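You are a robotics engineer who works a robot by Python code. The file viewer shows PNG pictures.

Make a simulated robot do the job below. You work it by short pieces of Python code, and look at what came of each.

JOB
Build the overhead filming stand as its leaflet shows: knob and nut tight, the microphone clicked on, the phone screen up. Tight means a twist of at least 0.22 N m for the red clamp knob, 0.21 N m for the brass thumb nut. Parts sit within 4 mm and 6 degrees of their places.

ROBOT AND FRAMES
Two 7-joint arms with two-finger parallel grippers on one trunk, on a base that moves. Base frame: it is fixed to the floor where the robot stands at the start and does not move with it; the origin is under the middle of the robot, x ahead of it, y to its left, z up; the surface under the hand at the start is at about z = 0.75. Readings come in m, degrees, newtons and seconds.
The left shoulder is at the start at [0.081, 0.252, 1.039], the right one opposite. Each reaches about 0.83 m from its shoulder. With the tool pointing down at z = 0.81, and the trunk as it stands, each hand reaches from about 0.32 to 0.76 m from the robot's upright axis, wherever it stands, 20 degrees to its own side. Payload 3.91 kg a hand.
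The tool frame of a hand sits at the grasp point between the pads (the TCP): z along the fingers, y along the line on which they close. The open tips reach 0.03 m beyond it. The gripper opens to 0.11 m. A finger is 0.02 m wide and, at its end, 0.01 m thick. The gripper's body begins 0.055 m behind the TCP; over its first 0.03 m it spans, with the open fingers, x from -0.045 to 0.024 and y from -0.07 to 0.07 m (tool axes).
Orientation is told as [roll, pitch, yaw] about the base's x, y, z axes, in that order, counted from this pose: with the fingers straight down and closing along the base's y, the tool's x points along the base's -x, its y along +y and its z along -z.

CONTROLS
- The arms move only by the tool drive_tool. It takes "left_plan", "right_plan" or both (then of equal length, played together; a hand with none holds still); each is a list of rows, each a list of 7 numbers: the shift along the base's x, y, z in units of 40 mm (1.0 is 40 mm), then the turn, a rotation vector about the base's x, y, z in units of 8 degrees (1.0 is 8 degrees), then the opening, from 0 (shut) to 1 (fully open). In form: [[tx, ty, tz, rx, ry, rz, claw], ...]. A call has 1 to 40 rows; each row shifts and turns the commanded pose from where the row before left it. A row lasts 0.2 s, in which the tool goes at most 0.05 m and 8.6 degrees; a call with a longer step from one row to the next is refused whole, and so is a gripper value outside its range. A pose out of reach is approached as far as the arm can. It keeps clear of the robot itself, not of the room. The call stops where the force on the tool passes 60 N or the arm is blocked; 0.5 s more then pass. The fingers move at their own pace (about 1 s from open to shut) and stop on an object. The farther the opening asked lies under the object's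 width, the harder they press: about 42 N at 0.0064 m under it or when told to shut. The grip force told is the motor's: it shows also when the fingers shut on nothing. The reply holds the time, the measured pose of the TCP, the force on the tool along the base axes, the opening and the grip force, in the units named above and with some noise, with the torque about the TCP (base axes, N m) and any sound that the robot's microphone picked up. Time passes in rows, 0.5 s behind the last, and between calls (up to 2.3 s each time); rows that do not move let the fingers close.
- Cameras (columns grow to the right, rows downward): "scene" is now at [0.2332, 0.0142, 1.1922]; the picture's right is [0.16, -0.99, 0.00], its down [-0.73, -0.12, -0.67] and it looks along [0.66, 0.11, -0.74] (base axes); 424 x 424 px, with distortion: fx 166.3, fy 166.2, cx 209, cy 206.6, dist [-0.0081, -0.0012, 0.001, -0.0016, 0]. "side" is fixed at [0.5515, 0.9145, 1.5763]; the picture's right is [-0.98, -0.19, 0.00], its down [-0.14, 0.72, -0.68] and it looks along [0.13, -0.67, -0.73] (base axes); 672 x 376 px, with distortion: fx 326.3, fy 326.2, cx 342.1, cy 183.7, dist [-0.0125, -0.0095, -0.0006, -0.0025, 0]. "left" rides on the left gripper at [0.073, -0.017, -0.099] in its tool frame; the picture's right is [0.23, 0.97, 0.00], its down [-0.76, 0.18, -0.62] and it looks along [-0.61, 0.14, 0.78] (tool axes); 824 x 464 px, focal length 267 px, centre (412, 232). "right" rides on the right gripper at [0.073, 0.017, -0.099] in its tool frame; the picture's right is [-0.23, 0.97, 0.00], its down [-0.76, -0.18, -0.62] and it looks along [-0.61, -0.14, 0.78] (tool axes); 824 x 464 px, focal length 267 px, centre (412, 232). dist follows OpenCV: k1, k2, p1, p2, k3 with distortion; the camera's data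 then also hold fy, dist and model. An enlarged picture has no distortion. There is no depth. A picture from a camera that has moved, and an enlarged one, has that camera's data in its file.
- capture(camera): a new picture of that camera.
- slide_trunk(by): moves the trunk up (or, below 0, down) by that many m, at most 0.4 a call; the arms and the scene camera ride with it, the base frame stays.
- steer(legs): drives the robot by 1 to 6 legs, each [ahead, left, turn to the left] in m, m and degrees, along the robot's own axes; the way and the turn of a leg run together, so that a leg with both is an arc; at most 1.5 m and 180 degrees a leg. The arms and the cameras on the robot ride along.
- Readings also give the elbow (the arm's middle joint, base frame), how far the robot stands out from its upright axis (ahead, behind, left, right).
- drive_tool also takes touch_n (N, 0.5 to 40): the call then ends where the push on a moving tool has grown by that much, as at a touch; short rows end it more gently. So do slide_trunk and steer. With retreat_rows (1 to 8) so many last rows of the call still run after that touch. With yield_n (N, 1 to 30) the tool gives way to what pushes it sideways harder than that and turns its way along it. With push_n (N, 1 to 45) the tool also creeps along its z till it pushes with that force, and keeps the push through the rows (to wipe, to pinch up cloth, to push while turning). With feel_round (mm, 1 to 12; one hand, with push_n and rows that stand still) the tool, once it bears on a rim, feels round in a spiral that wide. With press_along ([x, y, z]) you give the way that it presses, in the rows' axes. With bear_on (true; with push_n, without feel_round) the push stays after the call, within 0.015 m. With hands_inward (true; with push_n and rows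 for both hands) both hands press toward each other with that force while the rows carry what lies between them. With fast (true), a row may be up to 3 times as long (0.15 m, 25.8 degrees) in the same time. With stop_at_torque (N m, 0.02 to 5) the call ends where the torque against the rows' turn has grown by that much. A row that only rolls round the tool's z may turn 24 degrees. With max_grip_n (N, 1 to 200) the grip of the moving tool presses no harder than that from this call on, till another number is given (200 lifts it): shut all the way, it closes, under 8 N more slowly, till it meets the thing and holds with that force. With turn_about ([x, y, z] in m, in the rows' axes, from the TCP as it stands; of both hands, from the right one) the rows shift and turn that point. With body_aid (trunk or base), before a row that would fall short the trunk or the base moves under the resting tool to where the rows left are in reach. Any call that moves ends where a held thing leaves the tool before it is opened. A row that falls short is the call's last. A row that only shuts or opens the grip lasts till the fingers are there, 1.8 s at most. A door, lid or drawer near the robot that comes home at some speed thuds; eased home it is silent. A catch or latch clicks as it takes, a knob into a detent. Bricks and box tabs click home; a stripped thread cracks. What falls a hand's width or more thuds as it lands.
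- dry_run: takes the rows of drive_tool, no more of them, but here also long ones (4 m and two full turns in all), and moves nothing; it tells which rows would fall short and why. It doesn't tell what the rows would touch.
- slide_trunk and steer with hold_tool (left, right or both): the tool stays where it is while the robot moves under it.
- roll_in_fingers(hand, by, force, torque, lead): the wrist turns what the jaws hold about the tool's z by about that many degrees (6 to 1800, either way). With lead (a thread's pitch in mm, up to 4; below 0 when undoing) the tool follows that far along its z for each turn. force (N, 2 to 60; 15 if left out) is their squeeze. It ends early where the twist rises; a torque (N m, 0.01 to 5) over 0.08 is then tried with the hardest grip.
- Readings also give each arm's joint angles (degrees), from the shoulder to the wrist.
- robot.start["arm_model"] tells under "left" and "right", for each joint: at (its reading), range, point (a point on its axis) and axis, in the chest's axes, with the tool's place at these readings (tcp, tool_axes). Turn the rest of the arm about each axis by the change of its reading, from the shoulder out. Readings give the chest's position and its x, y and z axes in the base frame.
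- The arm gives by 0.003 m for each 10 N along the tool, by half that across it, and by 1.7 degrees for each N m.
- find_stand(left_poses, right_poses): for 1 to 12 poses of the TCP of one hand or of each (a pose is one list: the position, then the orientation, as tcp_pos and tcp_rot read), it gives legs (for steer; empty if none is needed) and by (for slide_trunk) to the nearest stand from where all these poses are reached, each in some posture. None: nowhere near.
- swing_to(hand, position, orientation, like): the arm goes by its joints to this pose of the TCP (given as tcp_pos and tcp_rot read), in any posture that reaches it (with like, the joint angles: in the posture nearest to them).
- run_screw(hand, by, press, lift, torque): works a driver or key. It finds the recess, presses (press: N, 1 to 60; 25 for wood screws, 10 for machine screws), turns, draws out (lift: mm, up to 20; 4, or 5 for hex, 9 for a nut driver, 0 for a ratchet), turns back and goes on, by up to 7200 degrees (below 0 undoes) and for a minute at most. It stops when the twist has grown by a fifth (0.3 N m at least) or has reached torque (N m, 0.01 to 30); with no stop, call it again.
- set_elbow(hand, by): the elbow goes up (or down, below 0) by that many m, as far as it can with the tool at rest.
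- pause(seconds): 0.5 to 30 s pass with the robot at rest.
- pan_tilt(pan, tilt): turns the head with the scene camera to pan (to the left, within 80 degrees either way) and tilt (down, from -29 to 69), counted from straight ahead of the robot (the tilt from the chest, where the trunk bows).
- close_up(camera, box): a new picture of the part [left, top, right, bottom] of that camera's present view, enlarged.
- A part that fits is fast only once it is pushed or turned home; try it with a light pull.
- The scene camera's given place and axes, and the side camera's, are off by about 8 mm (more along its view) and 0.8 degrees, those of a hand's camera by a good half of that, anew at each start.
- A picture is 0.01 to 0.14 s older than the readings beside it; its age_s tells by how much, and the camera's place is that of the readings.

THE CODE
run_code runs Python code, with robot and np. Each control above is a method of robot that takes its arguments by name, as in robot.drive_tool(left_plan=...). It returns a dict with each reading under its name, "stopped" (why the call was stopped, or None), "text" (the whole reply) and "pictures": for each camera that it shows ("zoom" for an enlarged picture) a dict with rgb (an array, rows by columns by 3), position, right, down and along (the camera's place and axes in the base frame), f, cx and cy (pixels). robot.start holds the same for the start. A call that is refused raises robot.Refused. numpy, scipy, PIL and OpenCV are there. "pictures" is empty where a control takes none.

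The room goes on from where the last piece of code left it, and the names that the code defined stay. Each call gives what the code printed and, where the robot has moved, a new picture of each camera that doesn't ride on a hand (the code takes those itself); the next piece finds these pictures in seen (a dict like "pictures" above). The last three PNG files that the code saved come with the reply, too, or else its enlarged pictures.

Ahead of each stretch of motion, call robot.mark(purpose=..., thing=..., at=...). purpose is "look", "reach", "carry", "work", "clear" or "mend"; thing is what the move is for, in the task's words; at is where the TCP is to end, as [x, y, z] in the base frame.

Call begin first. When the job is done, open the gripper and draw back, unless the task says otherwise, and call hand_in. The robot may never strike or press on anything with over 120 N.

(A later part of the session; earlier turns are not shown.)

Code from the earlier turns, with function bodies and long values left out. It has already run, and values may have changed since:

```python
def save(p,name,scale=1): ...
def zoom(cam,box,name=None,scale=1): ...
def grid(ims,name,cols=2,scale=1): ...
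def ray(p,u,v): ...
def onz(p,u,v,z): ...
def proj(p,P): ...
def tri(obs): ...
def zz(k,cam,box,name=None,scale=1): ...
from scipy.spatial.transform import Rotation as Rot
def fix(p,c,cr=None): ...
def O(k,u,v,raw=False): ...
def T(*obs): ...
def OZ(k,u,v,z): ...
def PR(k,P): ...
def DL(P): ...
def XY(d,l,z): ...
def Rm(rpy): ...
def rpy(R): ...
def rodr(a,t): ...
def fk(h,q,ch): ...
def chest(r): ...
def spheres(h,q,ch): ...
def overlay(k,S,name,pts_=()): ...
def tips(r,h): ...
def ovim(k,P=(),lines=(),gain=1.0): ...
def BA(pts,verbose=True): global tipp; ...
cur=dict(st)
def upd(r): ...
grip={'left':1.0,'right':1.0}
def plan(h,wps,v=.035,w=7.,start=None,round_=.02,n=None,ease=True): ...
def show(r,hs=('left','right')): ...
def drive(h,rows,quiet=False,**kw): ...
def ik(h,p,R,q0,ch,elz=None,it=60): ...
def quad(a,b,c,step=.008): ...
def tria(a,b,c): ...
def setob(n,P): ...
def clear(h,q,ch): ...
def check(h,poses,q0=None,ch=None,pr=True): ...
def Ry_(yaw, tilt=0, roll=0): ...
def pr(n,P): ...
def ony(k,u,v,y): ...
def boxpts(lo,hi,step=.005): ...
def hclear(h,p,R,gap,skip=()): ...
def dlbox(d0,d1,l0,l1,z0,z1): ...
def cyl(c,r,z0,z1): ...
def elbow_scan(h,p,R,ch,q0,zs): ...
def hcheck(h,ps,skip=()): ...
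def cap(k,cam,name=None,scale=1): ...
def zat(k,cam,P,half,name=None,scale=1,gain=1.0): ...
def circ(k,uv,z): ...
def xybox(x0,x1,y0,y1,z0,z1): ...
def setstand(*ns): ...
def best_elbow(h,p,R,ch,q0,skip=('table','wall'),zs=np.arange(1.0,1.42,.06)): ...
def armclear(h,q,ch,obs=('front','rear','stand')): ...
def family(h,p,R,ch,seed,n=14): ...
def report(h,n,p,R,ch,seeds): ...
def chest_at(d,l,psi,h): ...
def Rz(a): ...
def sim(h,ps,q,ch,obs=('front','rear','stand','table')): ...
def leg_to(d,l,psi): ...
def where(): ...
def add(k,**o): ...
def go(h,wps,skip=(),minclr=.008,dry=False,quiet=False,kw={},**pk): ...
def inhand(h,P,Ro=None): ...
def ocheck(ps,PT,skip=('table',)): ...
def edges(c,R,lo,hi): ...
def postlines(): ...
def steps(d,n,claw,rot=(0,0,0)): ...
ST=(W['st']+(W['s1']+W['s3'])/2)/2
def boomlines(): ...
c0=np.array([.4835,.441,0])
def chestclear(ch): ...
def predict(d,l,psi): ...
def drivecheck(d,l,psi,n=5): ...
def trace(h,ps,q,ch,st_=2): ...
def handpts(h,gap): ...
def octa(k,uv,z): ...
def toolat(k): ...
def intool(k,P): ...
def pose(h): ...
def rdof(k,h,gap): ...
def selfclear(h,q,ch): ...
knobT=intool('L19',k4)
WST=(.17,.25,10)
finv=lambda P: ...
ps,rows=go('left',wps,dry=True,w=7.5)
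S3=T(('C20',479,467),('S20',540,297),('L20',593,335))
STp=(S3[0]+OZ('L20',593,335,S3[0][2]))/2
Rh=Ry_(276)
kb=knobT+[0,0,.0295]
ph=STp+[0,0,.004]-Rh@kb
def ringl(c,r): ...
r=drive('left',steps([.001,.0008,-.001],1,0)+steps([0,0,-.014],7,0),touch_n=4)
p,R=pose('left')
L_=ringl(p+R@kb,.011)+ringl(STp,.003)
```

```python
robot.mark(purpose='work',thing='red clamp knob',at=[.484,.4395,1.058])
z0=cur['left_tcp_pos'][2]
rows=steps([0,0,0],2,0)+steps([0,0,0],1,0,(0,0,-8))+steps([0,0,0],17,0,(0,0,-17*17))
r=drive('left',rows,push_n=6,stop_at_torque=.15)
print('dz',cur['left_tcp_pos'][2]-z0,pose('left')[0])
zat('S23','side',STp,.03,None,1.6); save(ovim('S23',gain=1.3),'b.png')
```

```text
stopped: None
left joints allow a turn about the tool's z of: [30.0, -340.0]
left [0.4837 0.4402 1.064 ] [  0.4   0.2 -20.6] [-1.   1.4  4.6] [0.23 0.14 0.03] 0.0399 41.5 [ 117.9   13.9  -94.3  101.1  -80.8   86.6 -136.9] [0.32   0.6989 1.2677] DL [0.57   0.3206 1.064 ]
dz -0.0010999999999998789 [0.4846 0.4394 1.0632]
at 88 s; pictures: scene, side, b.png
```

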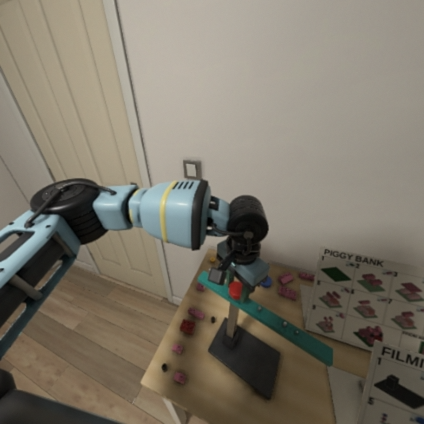

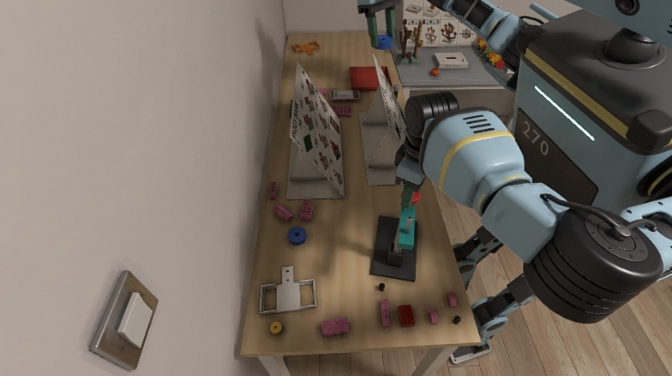

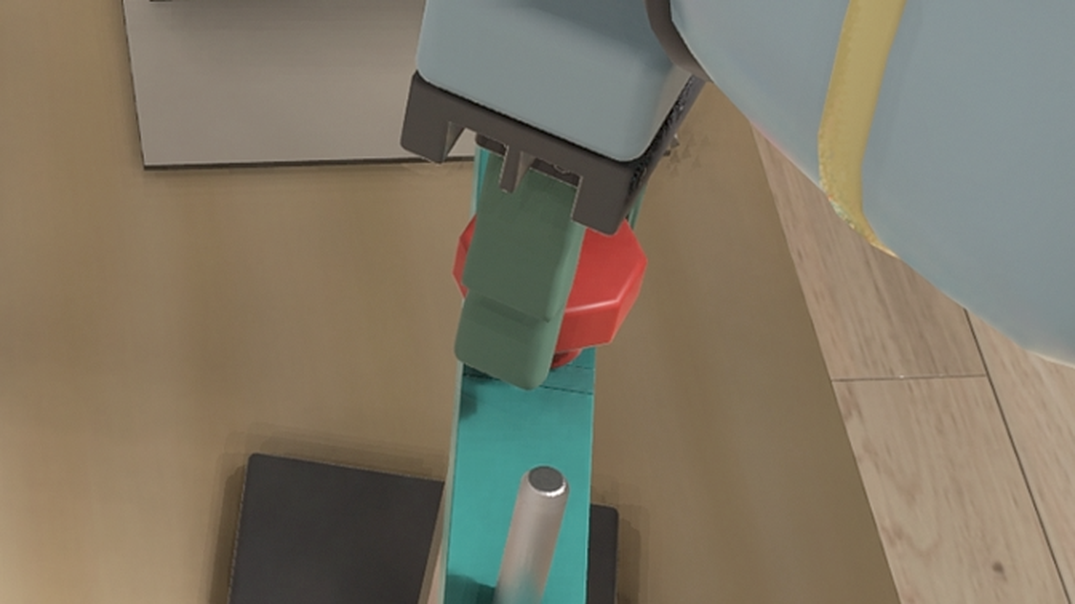

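```python
r=upd(robot.roll_in_fingers(hand='left',by=1800,force=15,lead=1.25)); show(r,('left',)); grip['left']=cur['left_finger_gap']/.11
print('dz',cur['left_tcp_pos'][2]-z0,pose('left')[0])
zat('S24','side',STp,.06,None,1.6); save(ovim('S24',gain=1.3),'b.png')
zat('C24','scene',STp+[0,-.05,-.03],.2,'a.png',2.2)
```

```text
stopped: None
fingers rolled: 910.0 | strokes: 6
left [0.4847 0.4414 1.0588] [  0.1  -0.2 -30.8] [-0.2  0.2  0.3] [ 0.03 -0.01  0.02] 0.0617 0.0 [ 105.5   13.9  -81.4  101.3  -90.7   98.2 -146.4] [0.3251 0.7028 1.2023] DL [0.5713 0.3216 1.0588]
dz -0.006299999999999972 [0.4843 0.4412 1.0582]
at 150 s; pictures: scene, side, b.png, a.png
```

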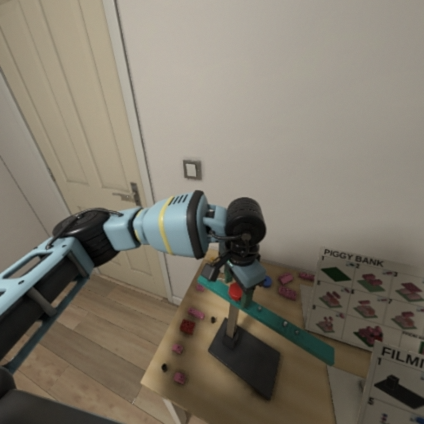

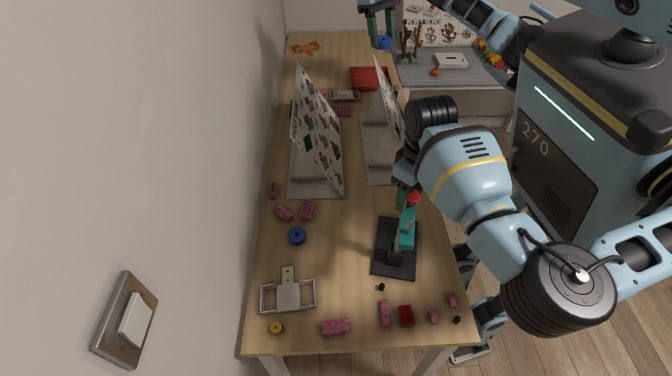

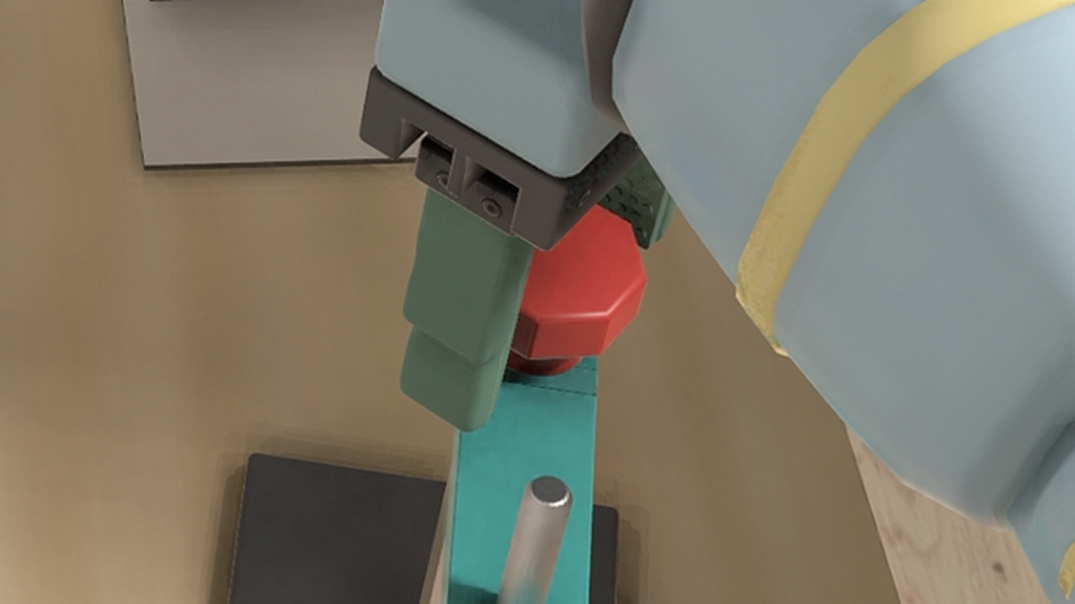

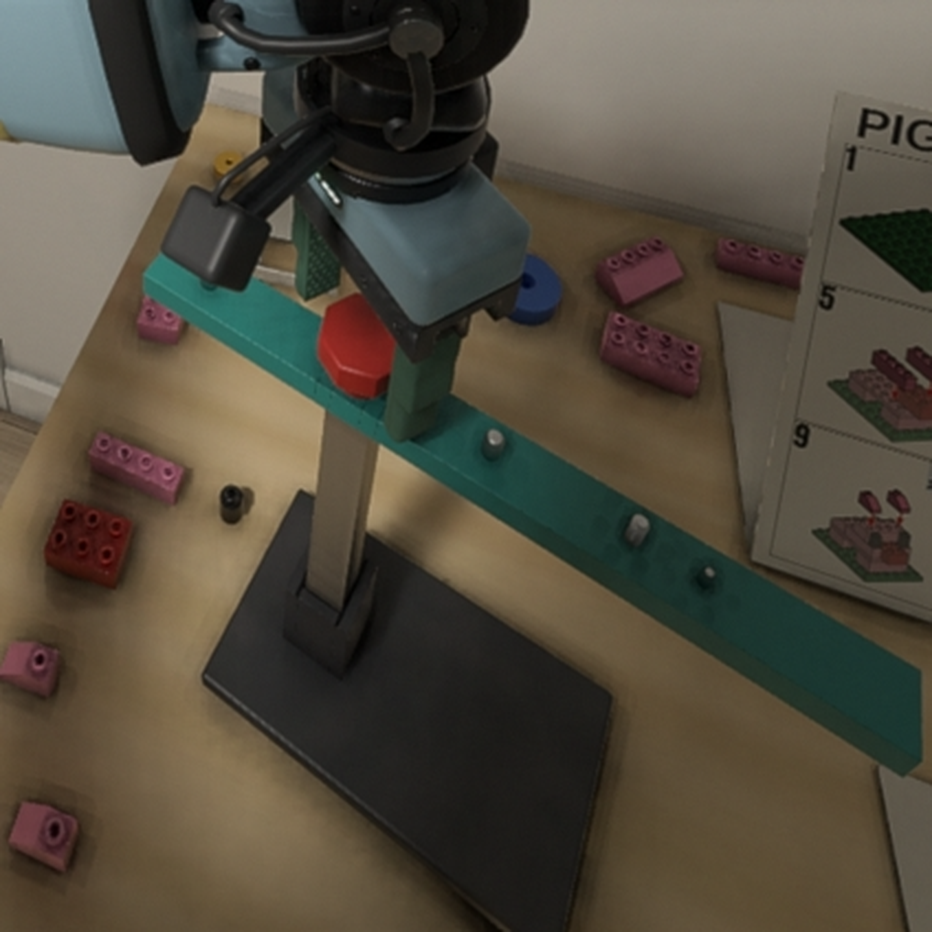

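```python
print(r['text'][-400:]); print({k:v for k,v in r.items() if not k.startswith(('left','right','pictures','text'))})
zat('L25','left',STp+[0,0,.01],.035,'a.png',1.4,1.2)
zat('C25','scene',STp+[0,-.1,-.01],.06,'b.png',2.2)
```

```text
.6, -87.1, 101.8, -60.6, 114.9, -84.7]
right_elbow: [0.4501, -0.1907, 1.2598]
trunk travel left (down, up): [-0.467, 0.047]
robot x, y, heading: [0.1054, 0.2812, 22.9]
stands out: [0.473, 0.28, 0.36, 0.632]
chest position: [0.1213, 0.2873, 1.2184]
chest axes: [[0.8779, 0.37, -0.3039], [-0.3883, 0.9215, 0.0001], [0.2801, 0.1179, 0.9527]]
head pan, tilt: [10.1, 30.1]
fingers rolled: 910.0
strokes: 6
{'stopped': None, 'time_s': 149.8, 'trunk travel left (down, up)': [-0.467, 0.047], 'robot x, y, heading': [0.1054, 0.2812, 22.9], 'stands out': [0.473, 0.28, 0.36, 0.632], 'chest position': [0.1213, 0.2873, 1.2184], 'chest axes': [[0.8779, 0.37, -0.3039], [-0.3883, 0.9215, 0.0001], [0.2801, 0.1179, 0.9527]], 'head pan, tilt': [10.1, 30.1], 'fingers rolled': 910.0, 'strokes': 6}
at 150 s; pictures: a.png, b.png
```

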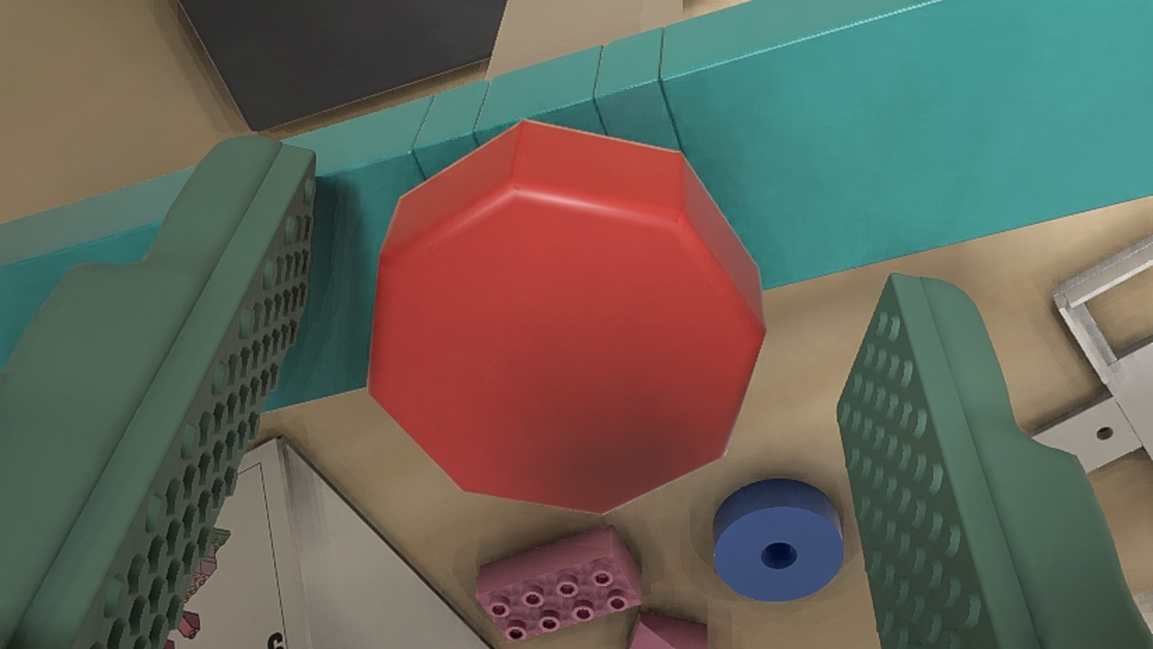

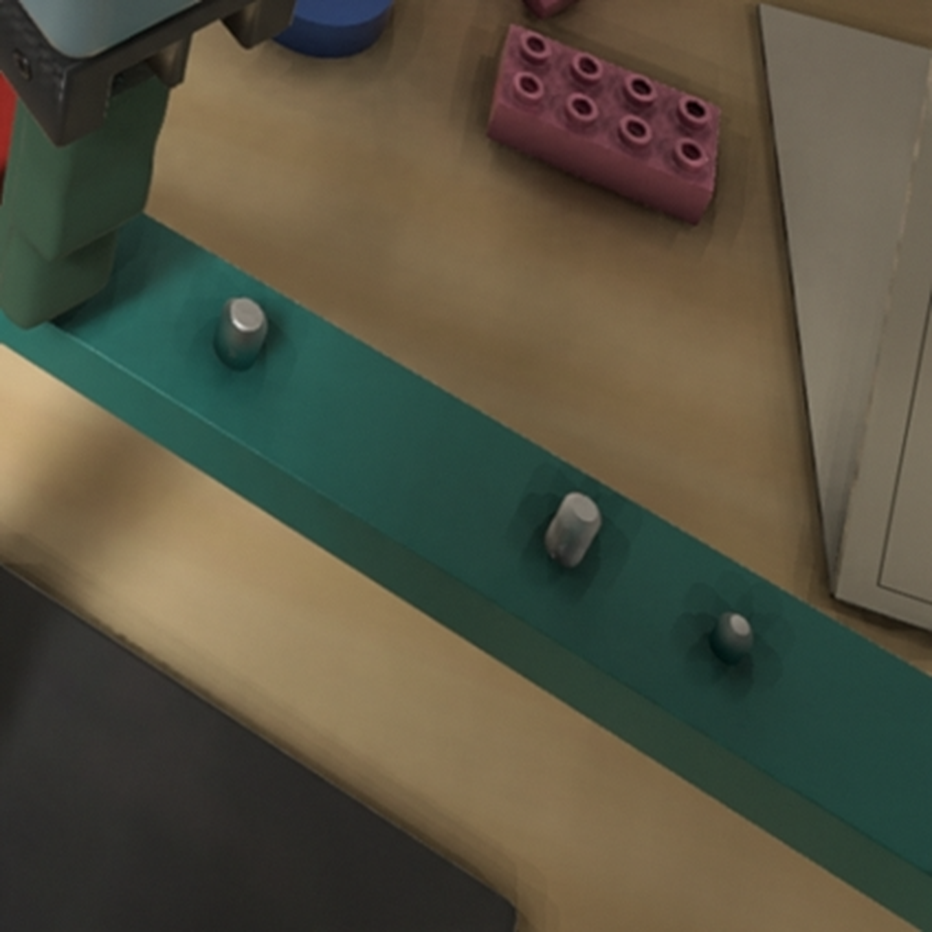

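```python
uv=[(516,189),(681,217),(766,331),(725,456),(604,514),(461,490),(368,390),(379,262)]
for z in(1.042,1.044,1.046,1.048):
    c_,rr,an=octa('L25',uv,z); print(z,c_,round(rr,5),intool('L25',c_))
print('boom edge',T(('L25',662,81),('C24',314,387)), 'tall',OZ('S24',549,490,1.063), [OZ('C25',*uv_,z_) for uv_,z_ in(((246,313),1.0235),((580,505),1.022),((737,622),1.014))])
```

```text
1.042 [0.4845 0.4381 1.042 ] 0.02116 [-0.0017 -0.0026  0.0162]
1.044 [0.4832 0.4387 1.044 ] 0.02077 [-0.0003 -0.0027  0.0142]
1.046 [0.482  0.4393 1.046 ] 0.02038 [ 0.001  -0.0029  0.0122]
1.048 [0.4807 0.4399 1.048 ] 0.01999 [ 0.0024 -0.003   0.0102]
boom edge (array([0.4682, 0.4543, 1.0141]), [0.001, 0.001]) tall [0.4838 0.5197 1.063 ] [array([0.4841, 0.3786, 1.0235]), array([0.4845, 0.3209, 1.022 ]), array([0.485 , 0.2946, 1.014 ])]
at 150 s; pictures: none, as the robot has not moved
```

```python
def rollrows(total,per,claw,d=(0,0,0)):
    n=int(np.ceil(abs(total)/per)); return steps(d,n,claw,(0,0,total))
p,R=pose('left'); d_=np.array([.4830,.4398,1.0590])-p; print(d_)
r=drive('left',steps(d_,1,.52)+rollrows(300,23,.52),quiet=True)
r=drive('left',[[0,0,0,0,0,0,0.0]],max_grip_n=11)
z1=cur['left_tcp_pos'][2]
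r=drive('left',steps([0,0,0],1,0)+rollrows(-300,12,0),push_n=3,stop_at_torque=.1)
print('dz',cur['left_tcp_pos'][2]-z1,pose('left')[0])
zat('L26','left',STp+[0,0,.01],.035,'a.png',1.2,1.2)
```

```text
[-0.0013 -0.0014  0.0008]
stopped: None
left joints allow a turn about the tool's z of: [320.0, -20.0]
left [0.4845 0.4412 1.0585] [  0.2   0.1 -90.9] [ 0.2 -1.2  0.4] [ 0.03  0.06 -0.03] 0.0403 10.6 [106.9  14.  -83.1 101.5 -89.4  96.6 153.7] [0.324  0.7037 1.2136] DL [0.5711 0.3214 1.0585]
stopped: stopped in row 23 (left hand): the torque grew by the amount asked; the commanded pose is now the measured one
left joints allow a turn about the tool's z of: [80.0, -250.0] | stopped in row 23 (left hand): the torque grew by the amount asked; the commanded pose is now the measured one
left [0.4833 0.4419 1.0586] [ 0.2 -0.1 32. ] [-0.3  0.6  0.6] [-0.02  0.   -0.05] 0.0403 11.2 [105.8  13.8 -82.  101.4 -90.3  98.  -83.3] [0.3288 0.7008 1.2073] DL [0.57   0.3224 1.0586]
dz 9.999999999998899e-05 [0.4825 0.441  1.0572]
at 160 s; pictures: scene, side, a.png
```

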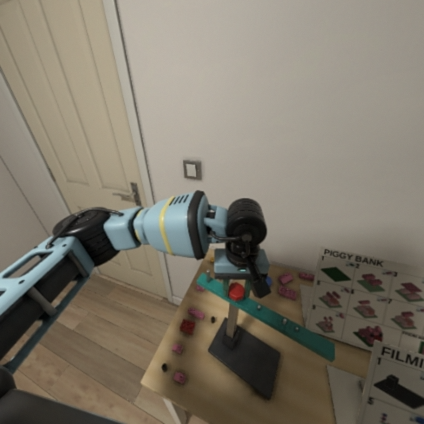

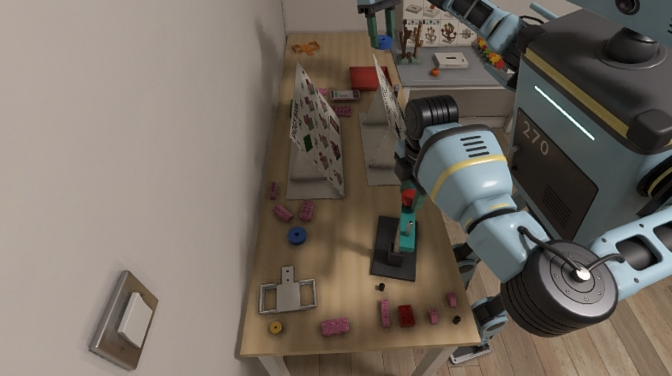

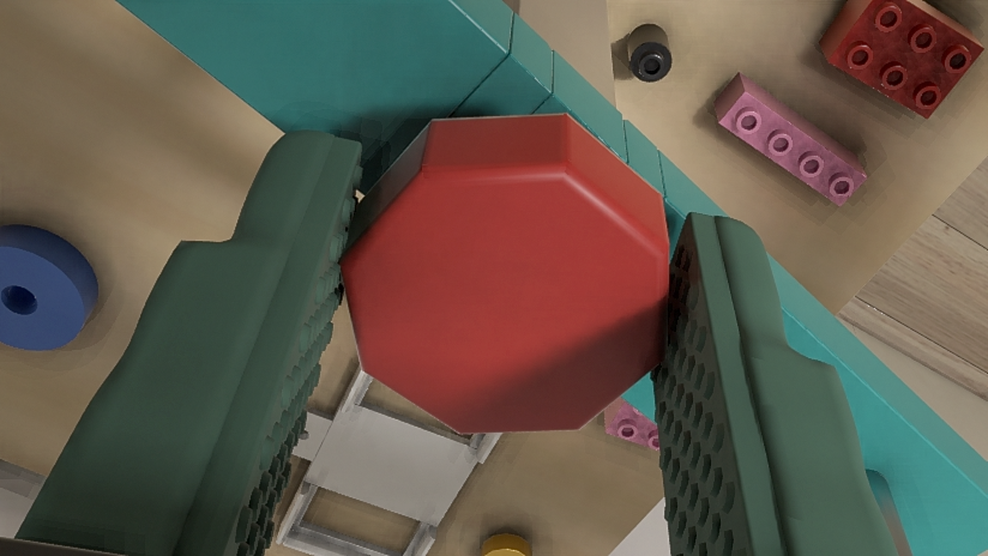

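```python
y0=cur['left_tcp_rot'][2]
r=drive('left',[[0,0,0,0,0,0,0.0]],max_grip_n=200)
r=drive('left',steps([0,0,0],3,0)+rollrows(-70,2,0),push_n=12,stop_at_torque=.30)
print('turned',cur['left_tcp_rot'][2]-y0)
zat('L27','left',STp+[0,0,.01],.035,'a.png',1.2,1.2)
zat('S27','side',STp+[0,0,-.1],.13,'b.png',1.6)
```

```text
stopped: None
left joints allow a turn about the tool's z of: [80.0, -250.0]
left [0.4834 0.4418 1.0586] [ 0.3 -0.1 32. ] [0.2 0.5 0.8] [ 0.    0.05 -0.04] 0.0395 39.7 [105.8  13.8 -82.  101.4 -90.3  98.  -83.4] [0.3288 0.7008 1.2073] DL [0.5701 0.3222 1.0586]
stopped: stopped in row 10 (left hand): the torque grew by the amount asked; the commanded pose is now the measured one
left joints allow a turn about the tool's z of: [70.0, -270.0] | stopped in row 10 (left hand): the torque grew by the amount asked; the commanded pose is now the measured one
left [0.4834 0.4414 1.0586] [ 0.3 -0.3 20.2] [ 0.2  0.  -0.1] [0.05 0.01 0.  ] 0.0395 38.7 [105.9  13.7 -82.  101.7 -90.5  98.  -94.9] [0.3281 0.7035 1.2088] DL [0.57   0.3218 1.0586]
turned -11.8
at 164 s; pictures: scene, side, a.png, b.png
```

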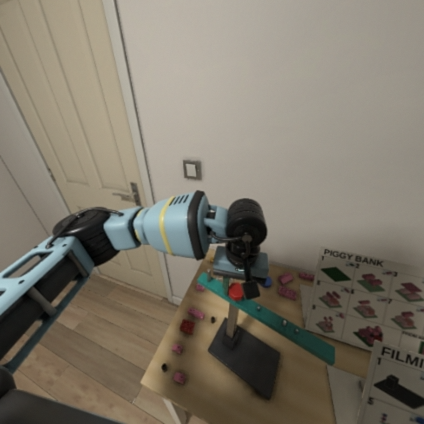

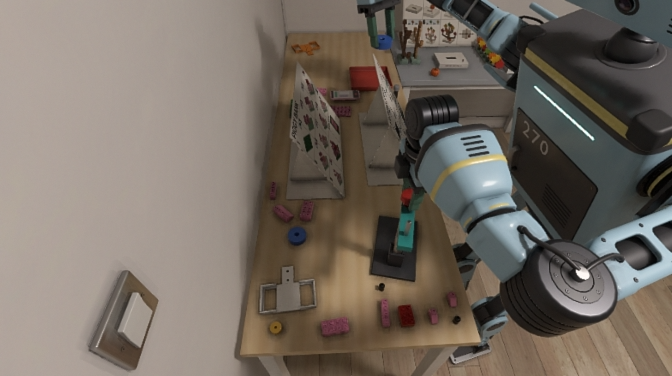

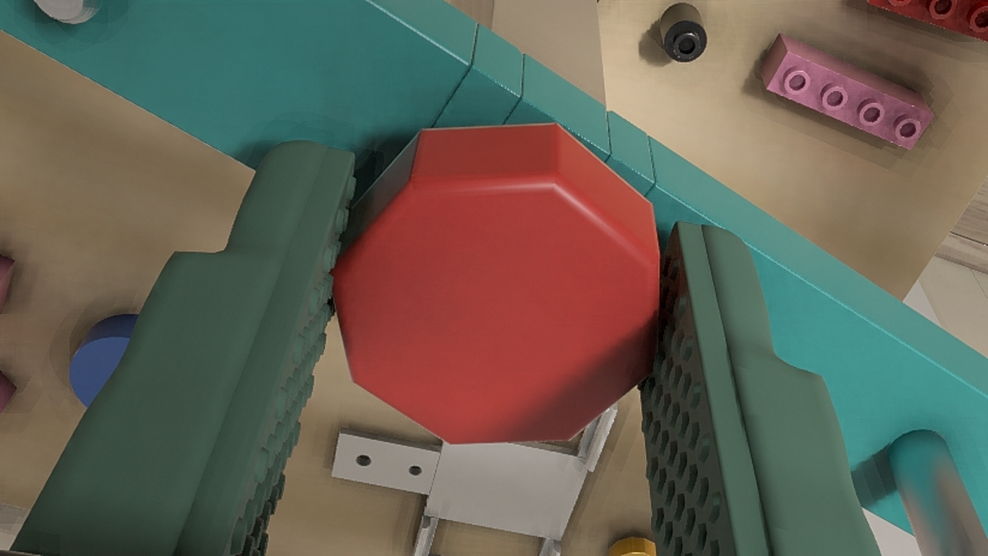

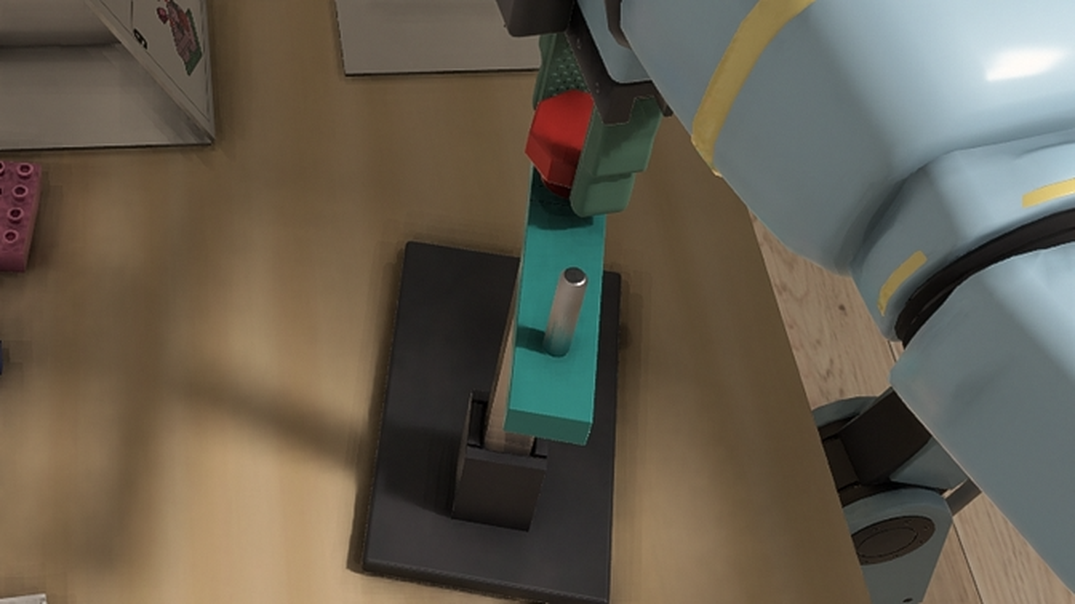

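```python
def boomyaw(tag):
    zat('C'+tag,'scene',c0+[0,-.06,1.014],.17,None,2.2); zat('S'+tag,'side',c0+[0,.06,1.02],.06,None,1.6)
for i in range(4):
    y0=cur['left_tcp_rot'][2]
    r=drive('left',rollrows(-.8,.8,0)+steps([0,0,0],3,0),quiet=True); print(r['left_torque'],r['left_contact_force'],r['left_tcp_rot'],[k for k in r if 'mean' in k or 'sound' in k])
    if r['left_torque'][2]>.29: break
boomyaw('28')
BL=edges(c0+[0,0,1.0142],np.eye(3),[-.015,-.216,-.016],[.015,.108,0])+edges(np.array([.4833,.3905,0]),np.eye(3),[-.059,-.0995,.763],[.059,.0995,.763])
save(ovim('C28',lines=BL),'a.png'); save(ovim('S28',lines=BL),'b.png')
```

```text
[0.01, 0.05, 0.16] [-1.1, 1.4, 0.4] [0.3, -0.3, 19.9] ['left_mean force', 'right_mean force']
[-0.03, 0.02, 0.25] [-0.8, 0.4, -0.2] [0.2, -0.4, 19.2] ['left_mean force', 'right_mean force']
[0.0, -0.03, 0.26] [-0.8, 0.1, -0.5] [0.2, -0.3, 18.3] ['left_mean force', 'right_mean force']
[-0.02, 0.02, 0.28] [-0.3, 0.6, -1.3] [0.3, -0.2, 17.5] ['left_mean force', 'right_mean force']
at 168 s; pictures: scene, side, a.png, b.png
```

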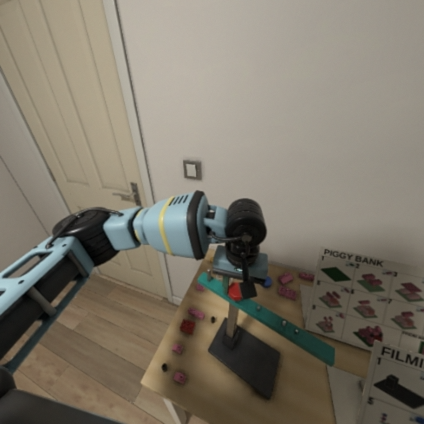

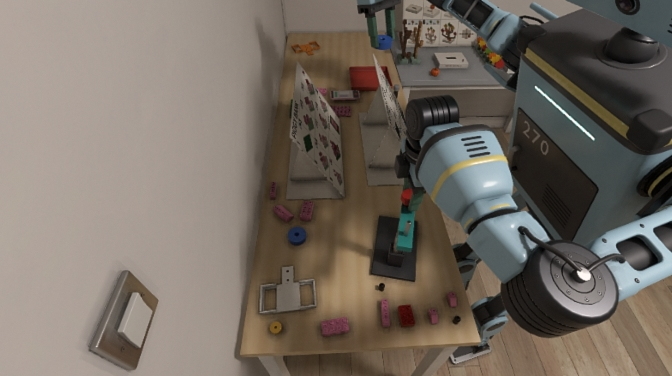

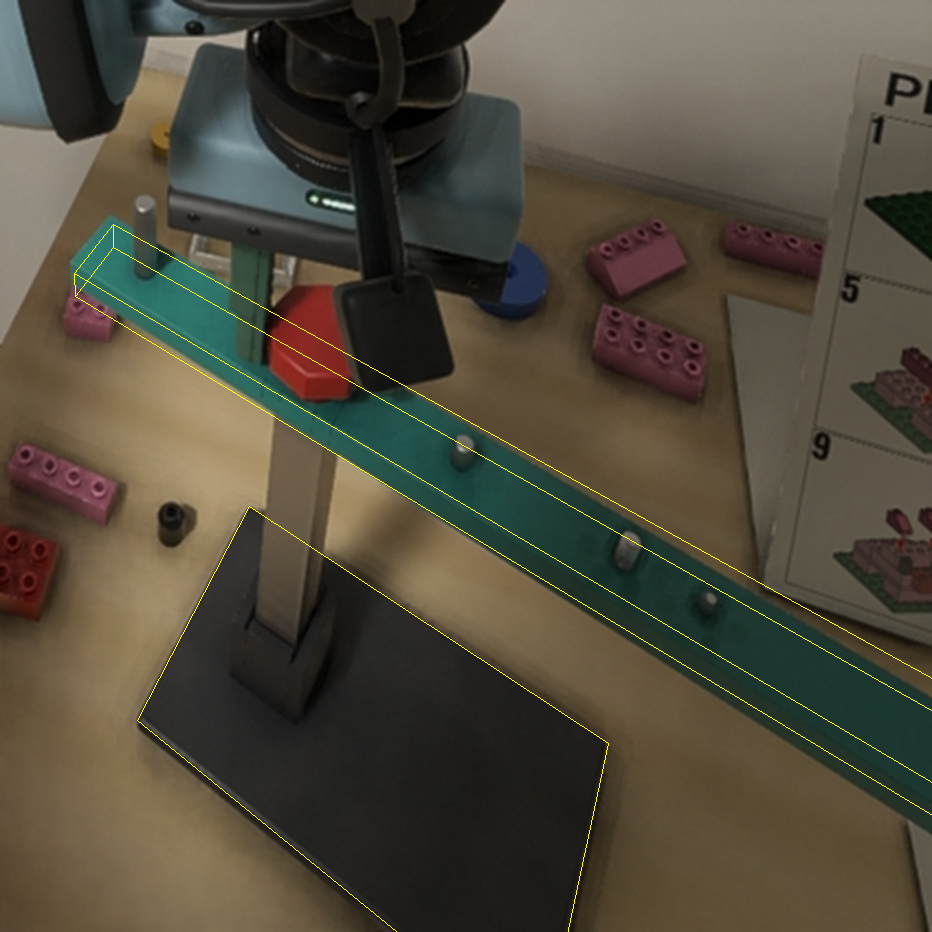

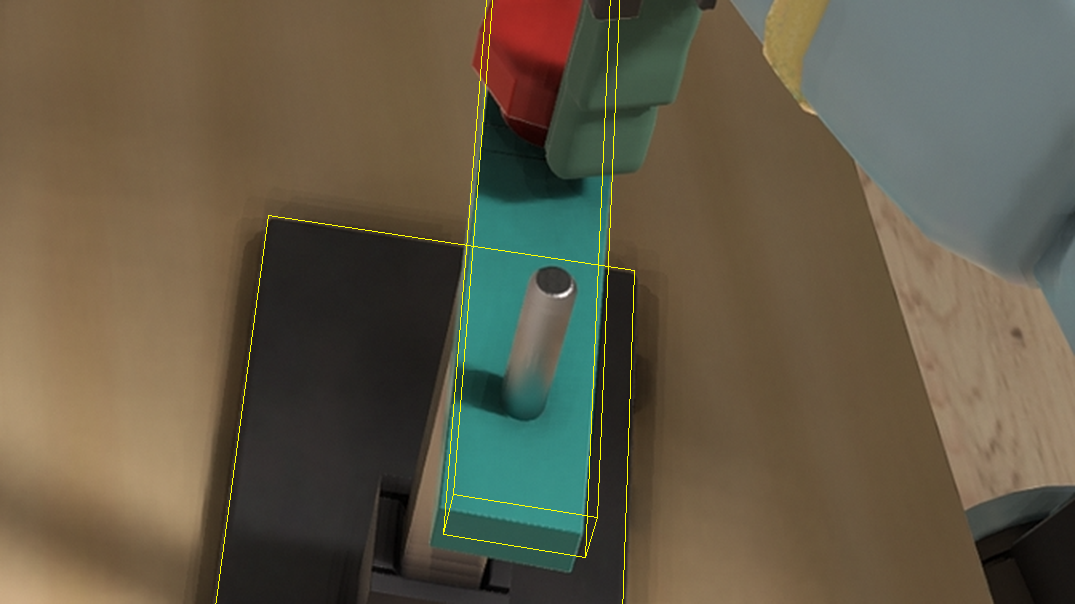

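```python
for i in range(4):
    r=drive('left',rollrows(-2.4,1.2,0)+steps([0,0,0],2,0),quiet=True); print(r['left_torque'],r['left_contact_force'],r['left_tcp_rot'])
    if r['left_torque'][2]>.34: break
boomyaw('29')
save(ovim('C29',lines=BL),'a.png'); save(ovim('S29',lines=BL),'b.png')
```

```text
[-0.03, 0.03, 0.37] [-0.1, 0.0, -0.7] [0.1, -0.3, 15.4]
at 169 s; pictures: scene, side, a.png, b.png
```

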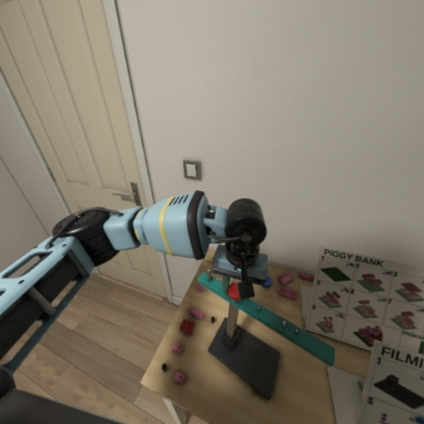

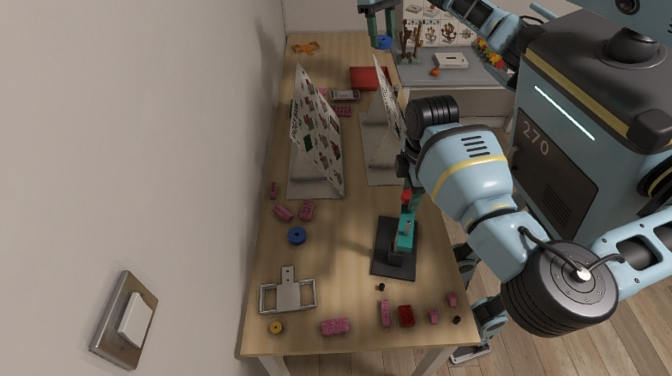

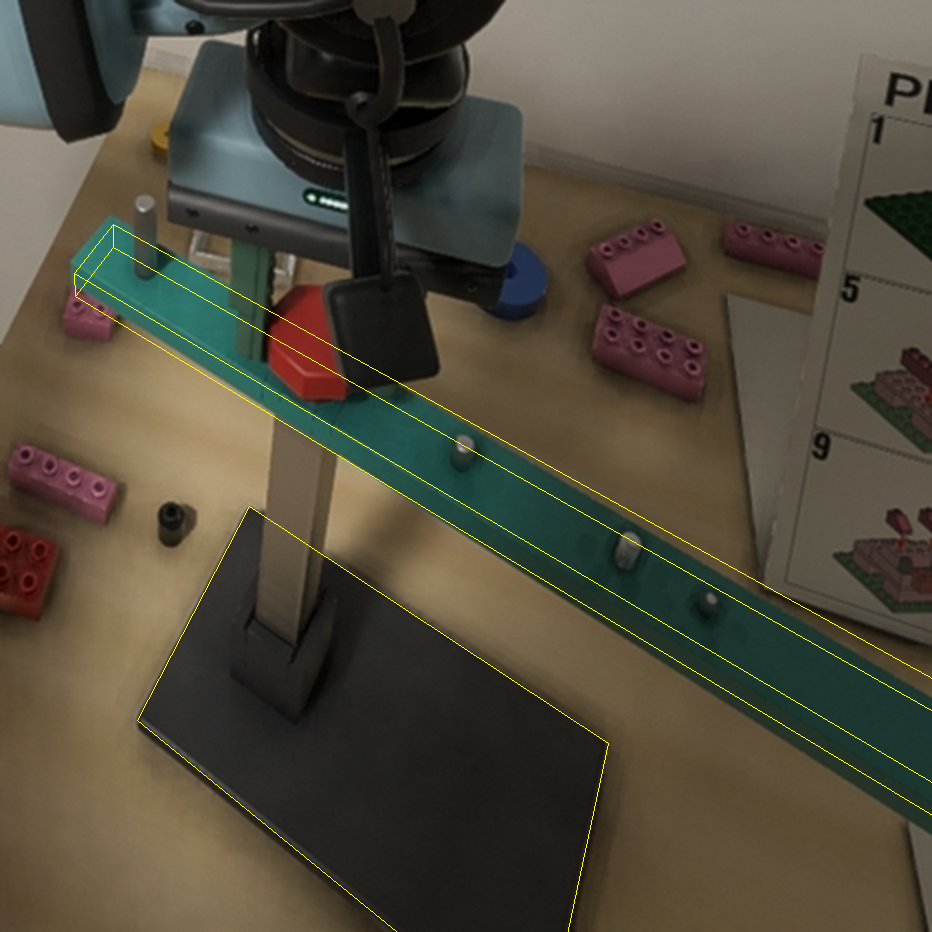

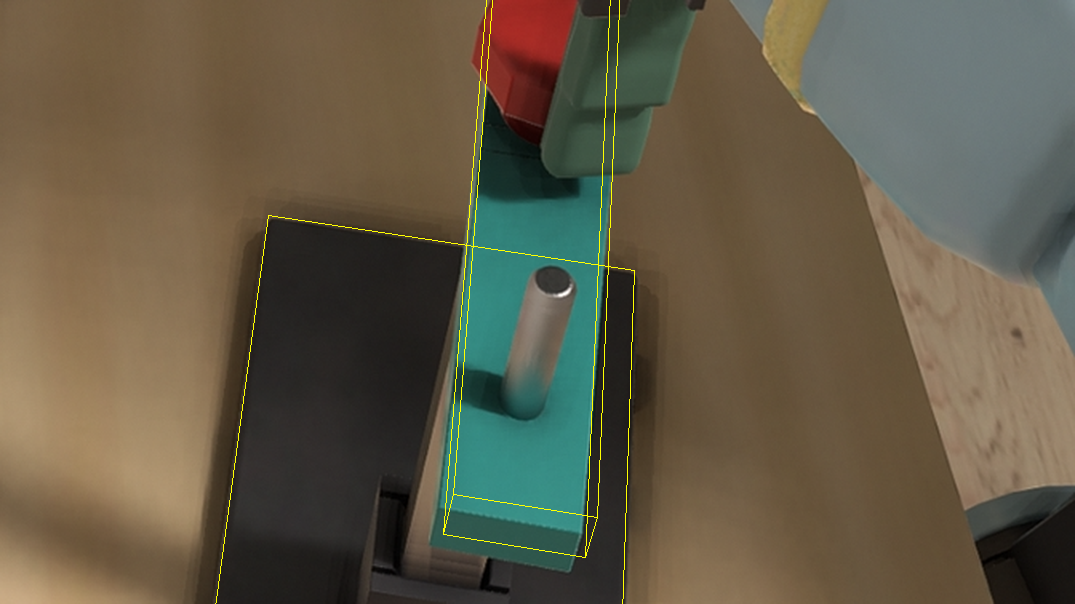

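```python
robot.mark(purpose='clear',thing='red clamp knob',at=list(map(float,XY(.55,.62,1.13))))
r=drive('left',rollrows(1.5,1.5,0)+[[0,0,0,0,0,0,.56]]); 
wtop=OZ('R3w',620,366,.7701); w2T=intool('R3w',wtop); w2ax=toolat('R3w')[1].T@[0,0,1.]; print(w2T,w2ax)
p,R=pose('right'); c_=p+R@w2T; a_=R@w2ax; print(a_)
def ring3(c,a,r):
    u=np.cross(a,[1,0,0]);u/=np.linalg.norm(u);v=np.cross(a,u); return [[c+r*(np.cos(t)*u+np.sin(t)*v) for t in np.linspace(0,6.29,40)]]
zat('R30','right',c_,.035,None,1.4); save(ovim('R30',lines=ring3(c_,a_,.027)+ring3(c_,a_,.0075)+ring3(c_-.018*a_,a_,.027),gain=1.3),'a.png')
zat('C30','scene',c0+[0,.08,1.04],.03,'b.png',1.8); zat('S30','side',c0+[0,.08,1.04],.03,'c.png',1.4)
```

```text
stopped: None
left joints allow a turn about the tool's z of: [70.0, -270.0]
left [0.4836 0.4416 1.0586] [ 0.3 -0.3 16. ] [-0.5  0.1  0.3] [ 0.02  0.   -0.04] 0.0617 0.0 [105.8  13.8 -82.  101.6 -90.5  97.9 -99.2] [0.3248 0.7022 1.2097] DL [0.5703 0.322  1.0586]
[-0.001   0.0001  0.0172] [ 0.2623 -0.0021 -0.965 ]
[-0.0064 -0.0028  1.    ]
at 170 s; pictures: scene, side, a.png, b.png, c.png
```

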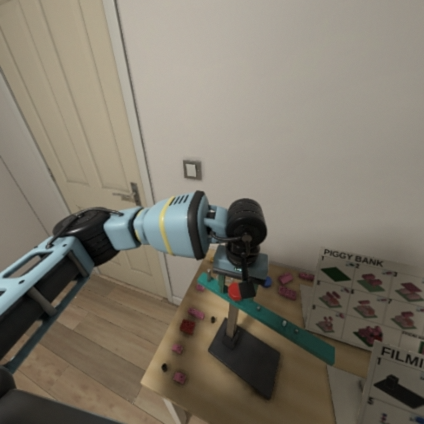

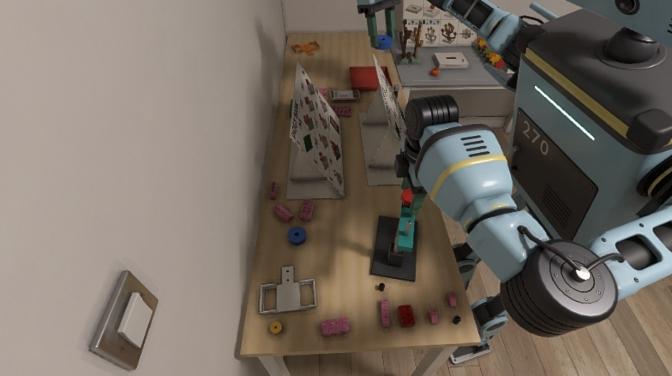

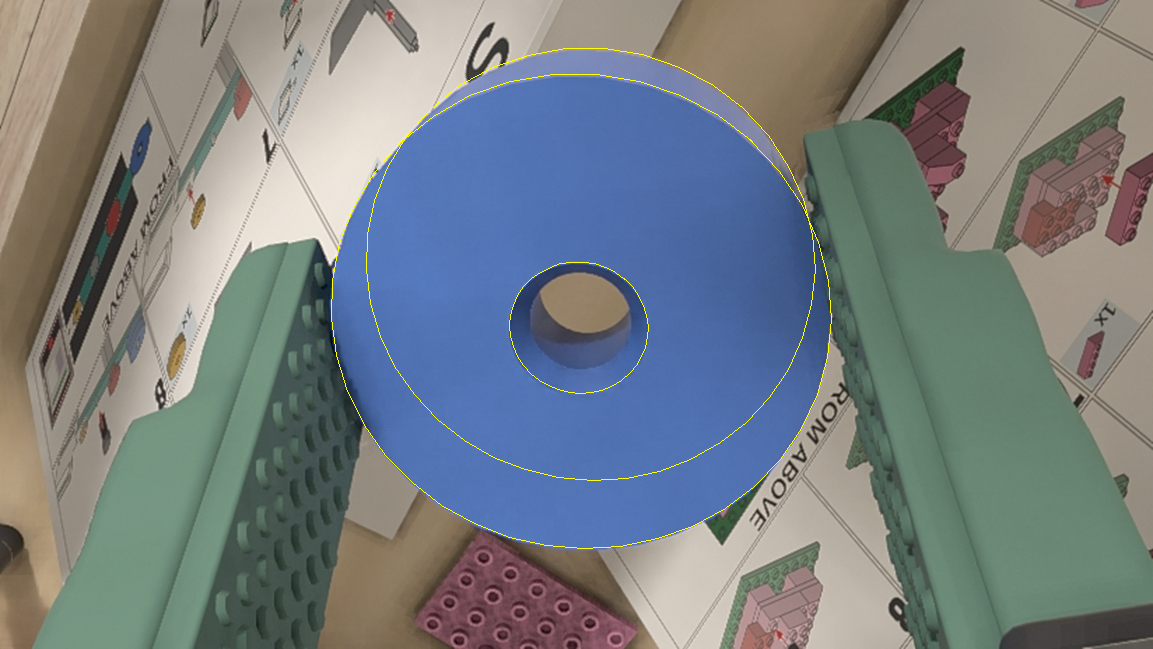

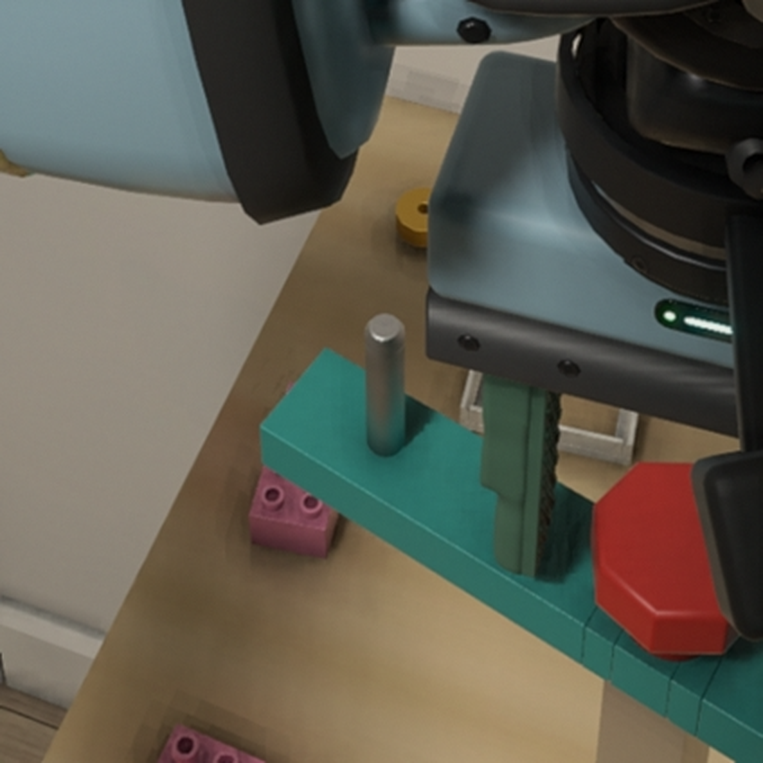

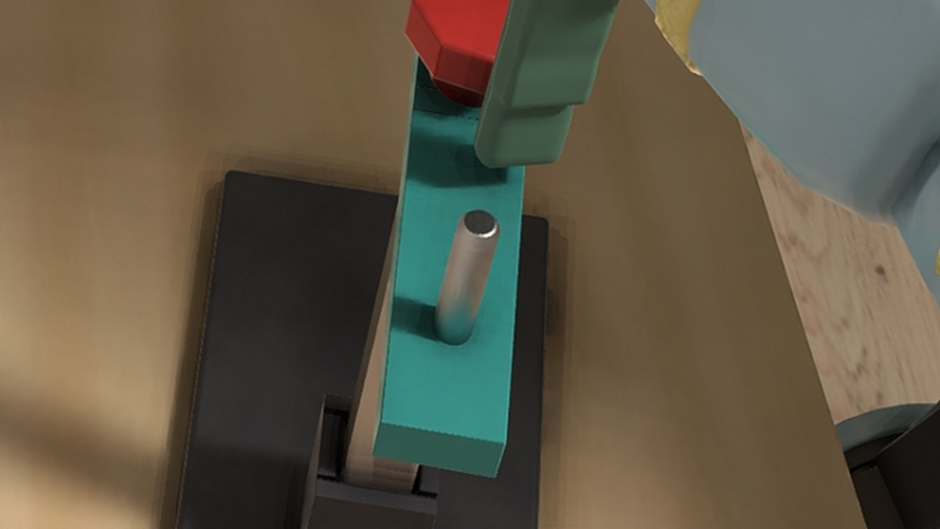

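```python
PIN=T(('C30',385,325),('S30',479,223)); print(PIN); PIN=PIN[0]
setstand('base','post','boom','knob')
def align_up(R,aT):  # small turn so that the held axis aT points up
    a=R@aT; v=np.cross(a,[0,0,1.]); return Rot.from_rotvec(v).as_matrix()@R
Rr_=align_up(Ry_(-92,-15),w2ax); w2B=w2T-.018*w2ax
pr_=PIN+[0,0,.005]-Rr_@w2B
pL,RL=pose('left'); pR,RR=pose('right'); grip['right']=0
parkL=XY(.54,.63,1.15)
wL=[(pL+[0,.003,.075],RL,.6),(XY(.57,.47,1.15),Ry_(30),.62),(parkL,Ry_(40),.64)]
wR=[(XY(.60,.12,1.17),Ry_(-60,-15),0),(pr_+[0,-.02,.045],Rz(3)@Rr_,0),(pr_,Rr_,0)]
N=20
psL,rowsL=plan('left',wL,n=15); psR,rowsR=plan('right',wR,n=N)
psL+= [psL[-1]]*(N-15); rowsL+=[[0,0,0,0,0,0,rowsL[-1][6]]]*(N-15)
ch=chest(cur)
def both(psL,psR):
    QL,s=sim('left',psL,np.array(cur['left_joint angles']),ch); print('L',s); QR,s=sim('right',psR,np.array(cur['right_joint angles']),ch); print('R',s)
    dm=[]
    for a,b in zip(QL,QR):
        A=spheres('left',a,ch);B=spheres('right',b,ch); dm.append(round(min(np.linalg.norm(x[0]-y[0])-x[1]-y[1] for x in A for y in B),2))
    print('arms apart',min(dm),'self',min(selfclear('left',q,ch) for q in QL),min(selfclear('right',q,ch) for q in QR)); hcheck('left',psL); hcheck('right',psR)
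both(psL,psR); print(np.abs(np.array(rowsR)[:,:6]).max(0),np.abs(np.array(rowsL)[:,:6]).max(0)); print(robot.dry_run(left_plan=rowsL,right_plan=rowsR)['text'])
```

```text
(array([0.4853, 0.5228, 1.0589]), [0.0002, 0.0002])
L err 0.000 clr (0.426, 'table', 'el', 3) margin [58 37 66 34 75  5 62] step 4 end [ 111   58  -71  109  -81  110 -110]
R err 0.000 clr (0.225, 'front', 'el', 3) margin [36 31 46 30 89  2 90] step 7 end [ 128    8 -101   94  -75   66   18]
arms apart 0.11 self (0.049, 'up') (0.027, 'up')
hand {'stand': (0.011, 0)}
hand {'stand': (0.01, 19)}
[0.2013 0.6874 0.5009 0.0025 0.0027 0.4011] [0.2857 0.6919 0.6362 0.008  0.0036 0.3385]
every row is in reach
at 170 s; pictures: scene, side
```

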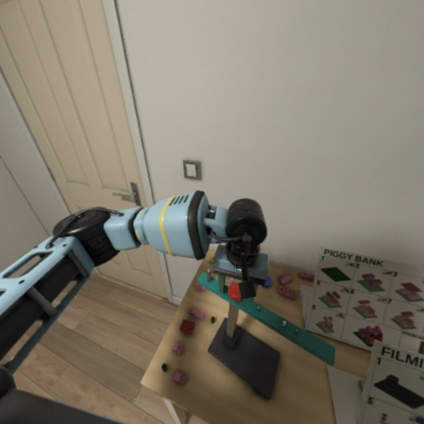

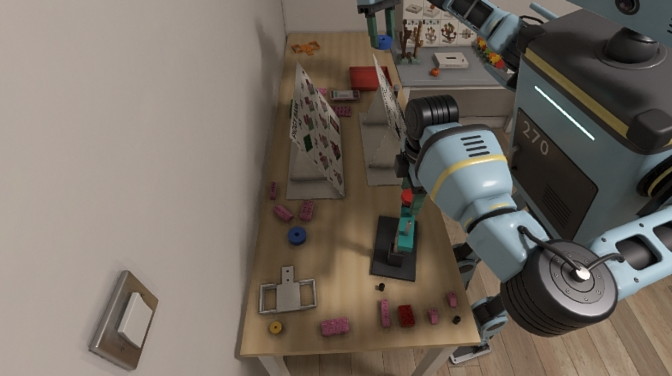

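```python
def drive2(rowsL,rowsR,**kw):
    r=upd(robot.drive_tool(left_plan=rowsL,right_plan=rowsR,**kw)); grip['left']=rowsL[-1][6]; grip['right']=rowsR[-1][6]; show(r); return r
robot.mark(purpose='carry',thing='blue counterweight',at=list(map(float,pr_-[0,0,.05])))
r=drive2(rowsL,rowsR)
p,R=pose('right'); print(pr_,p,'bottom',p+R@w2B,R@w2ax); c_=p+R@w2T; a_=R@w2ax
zat('R31','right',PIN,.025,None,1.4); save(ovim('R31',P=[PIN],lines=ring3(PIN,np.array([0,0,1.]),.0035)+ring3(c_,a_,.0075),gain=1.3),'a.png')
zat('S31','side',PIN,.04,None,1.6); save(ovim('S31',P=[PIN],lines=ring3(c_,a_,.027)+ring3(c_,a_,.0075)),'b.png')
```

```text
stopped: None
left joints allow a turn about the tool's z of: [60.0, -280.0] | right joints allow a turn about the tool's z of: [190.0, -190.0]
left [0.384  0.7365 1.1508] [-0.1 -0.1 40.2] [ 0.6 -0.3 -0.7] [-0.02  0.   -0.03] 0.0698 0.1 [ 117.7   59.2  -80.5  108.7  -78.9  105.4 -111.2] [0.1138 0.8535 1.2543] DL [0.5393 0.6317 1.1508]
right [0.4842 0.5216 1.0991] [ -0.4  15.2 -92. ] [-0.2 -0.1 -2.5] [-0.01  0.    0.01] 0.053 41.7 [125.9   8.2 -99.7  93.5 -76.5  67.7  18.4] [0.5356 0.1697 1.3163] DL [0.5888 0.3998 1.0991]
[0.4851 0.5193 1.0988] [0.4839 0.5221 1.0986] bottom [0.4841 0.5256 1.0638] [0.0024 0.0004 1.    ]
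at 174 s; pictures: scene, side, a.png, b.png
```

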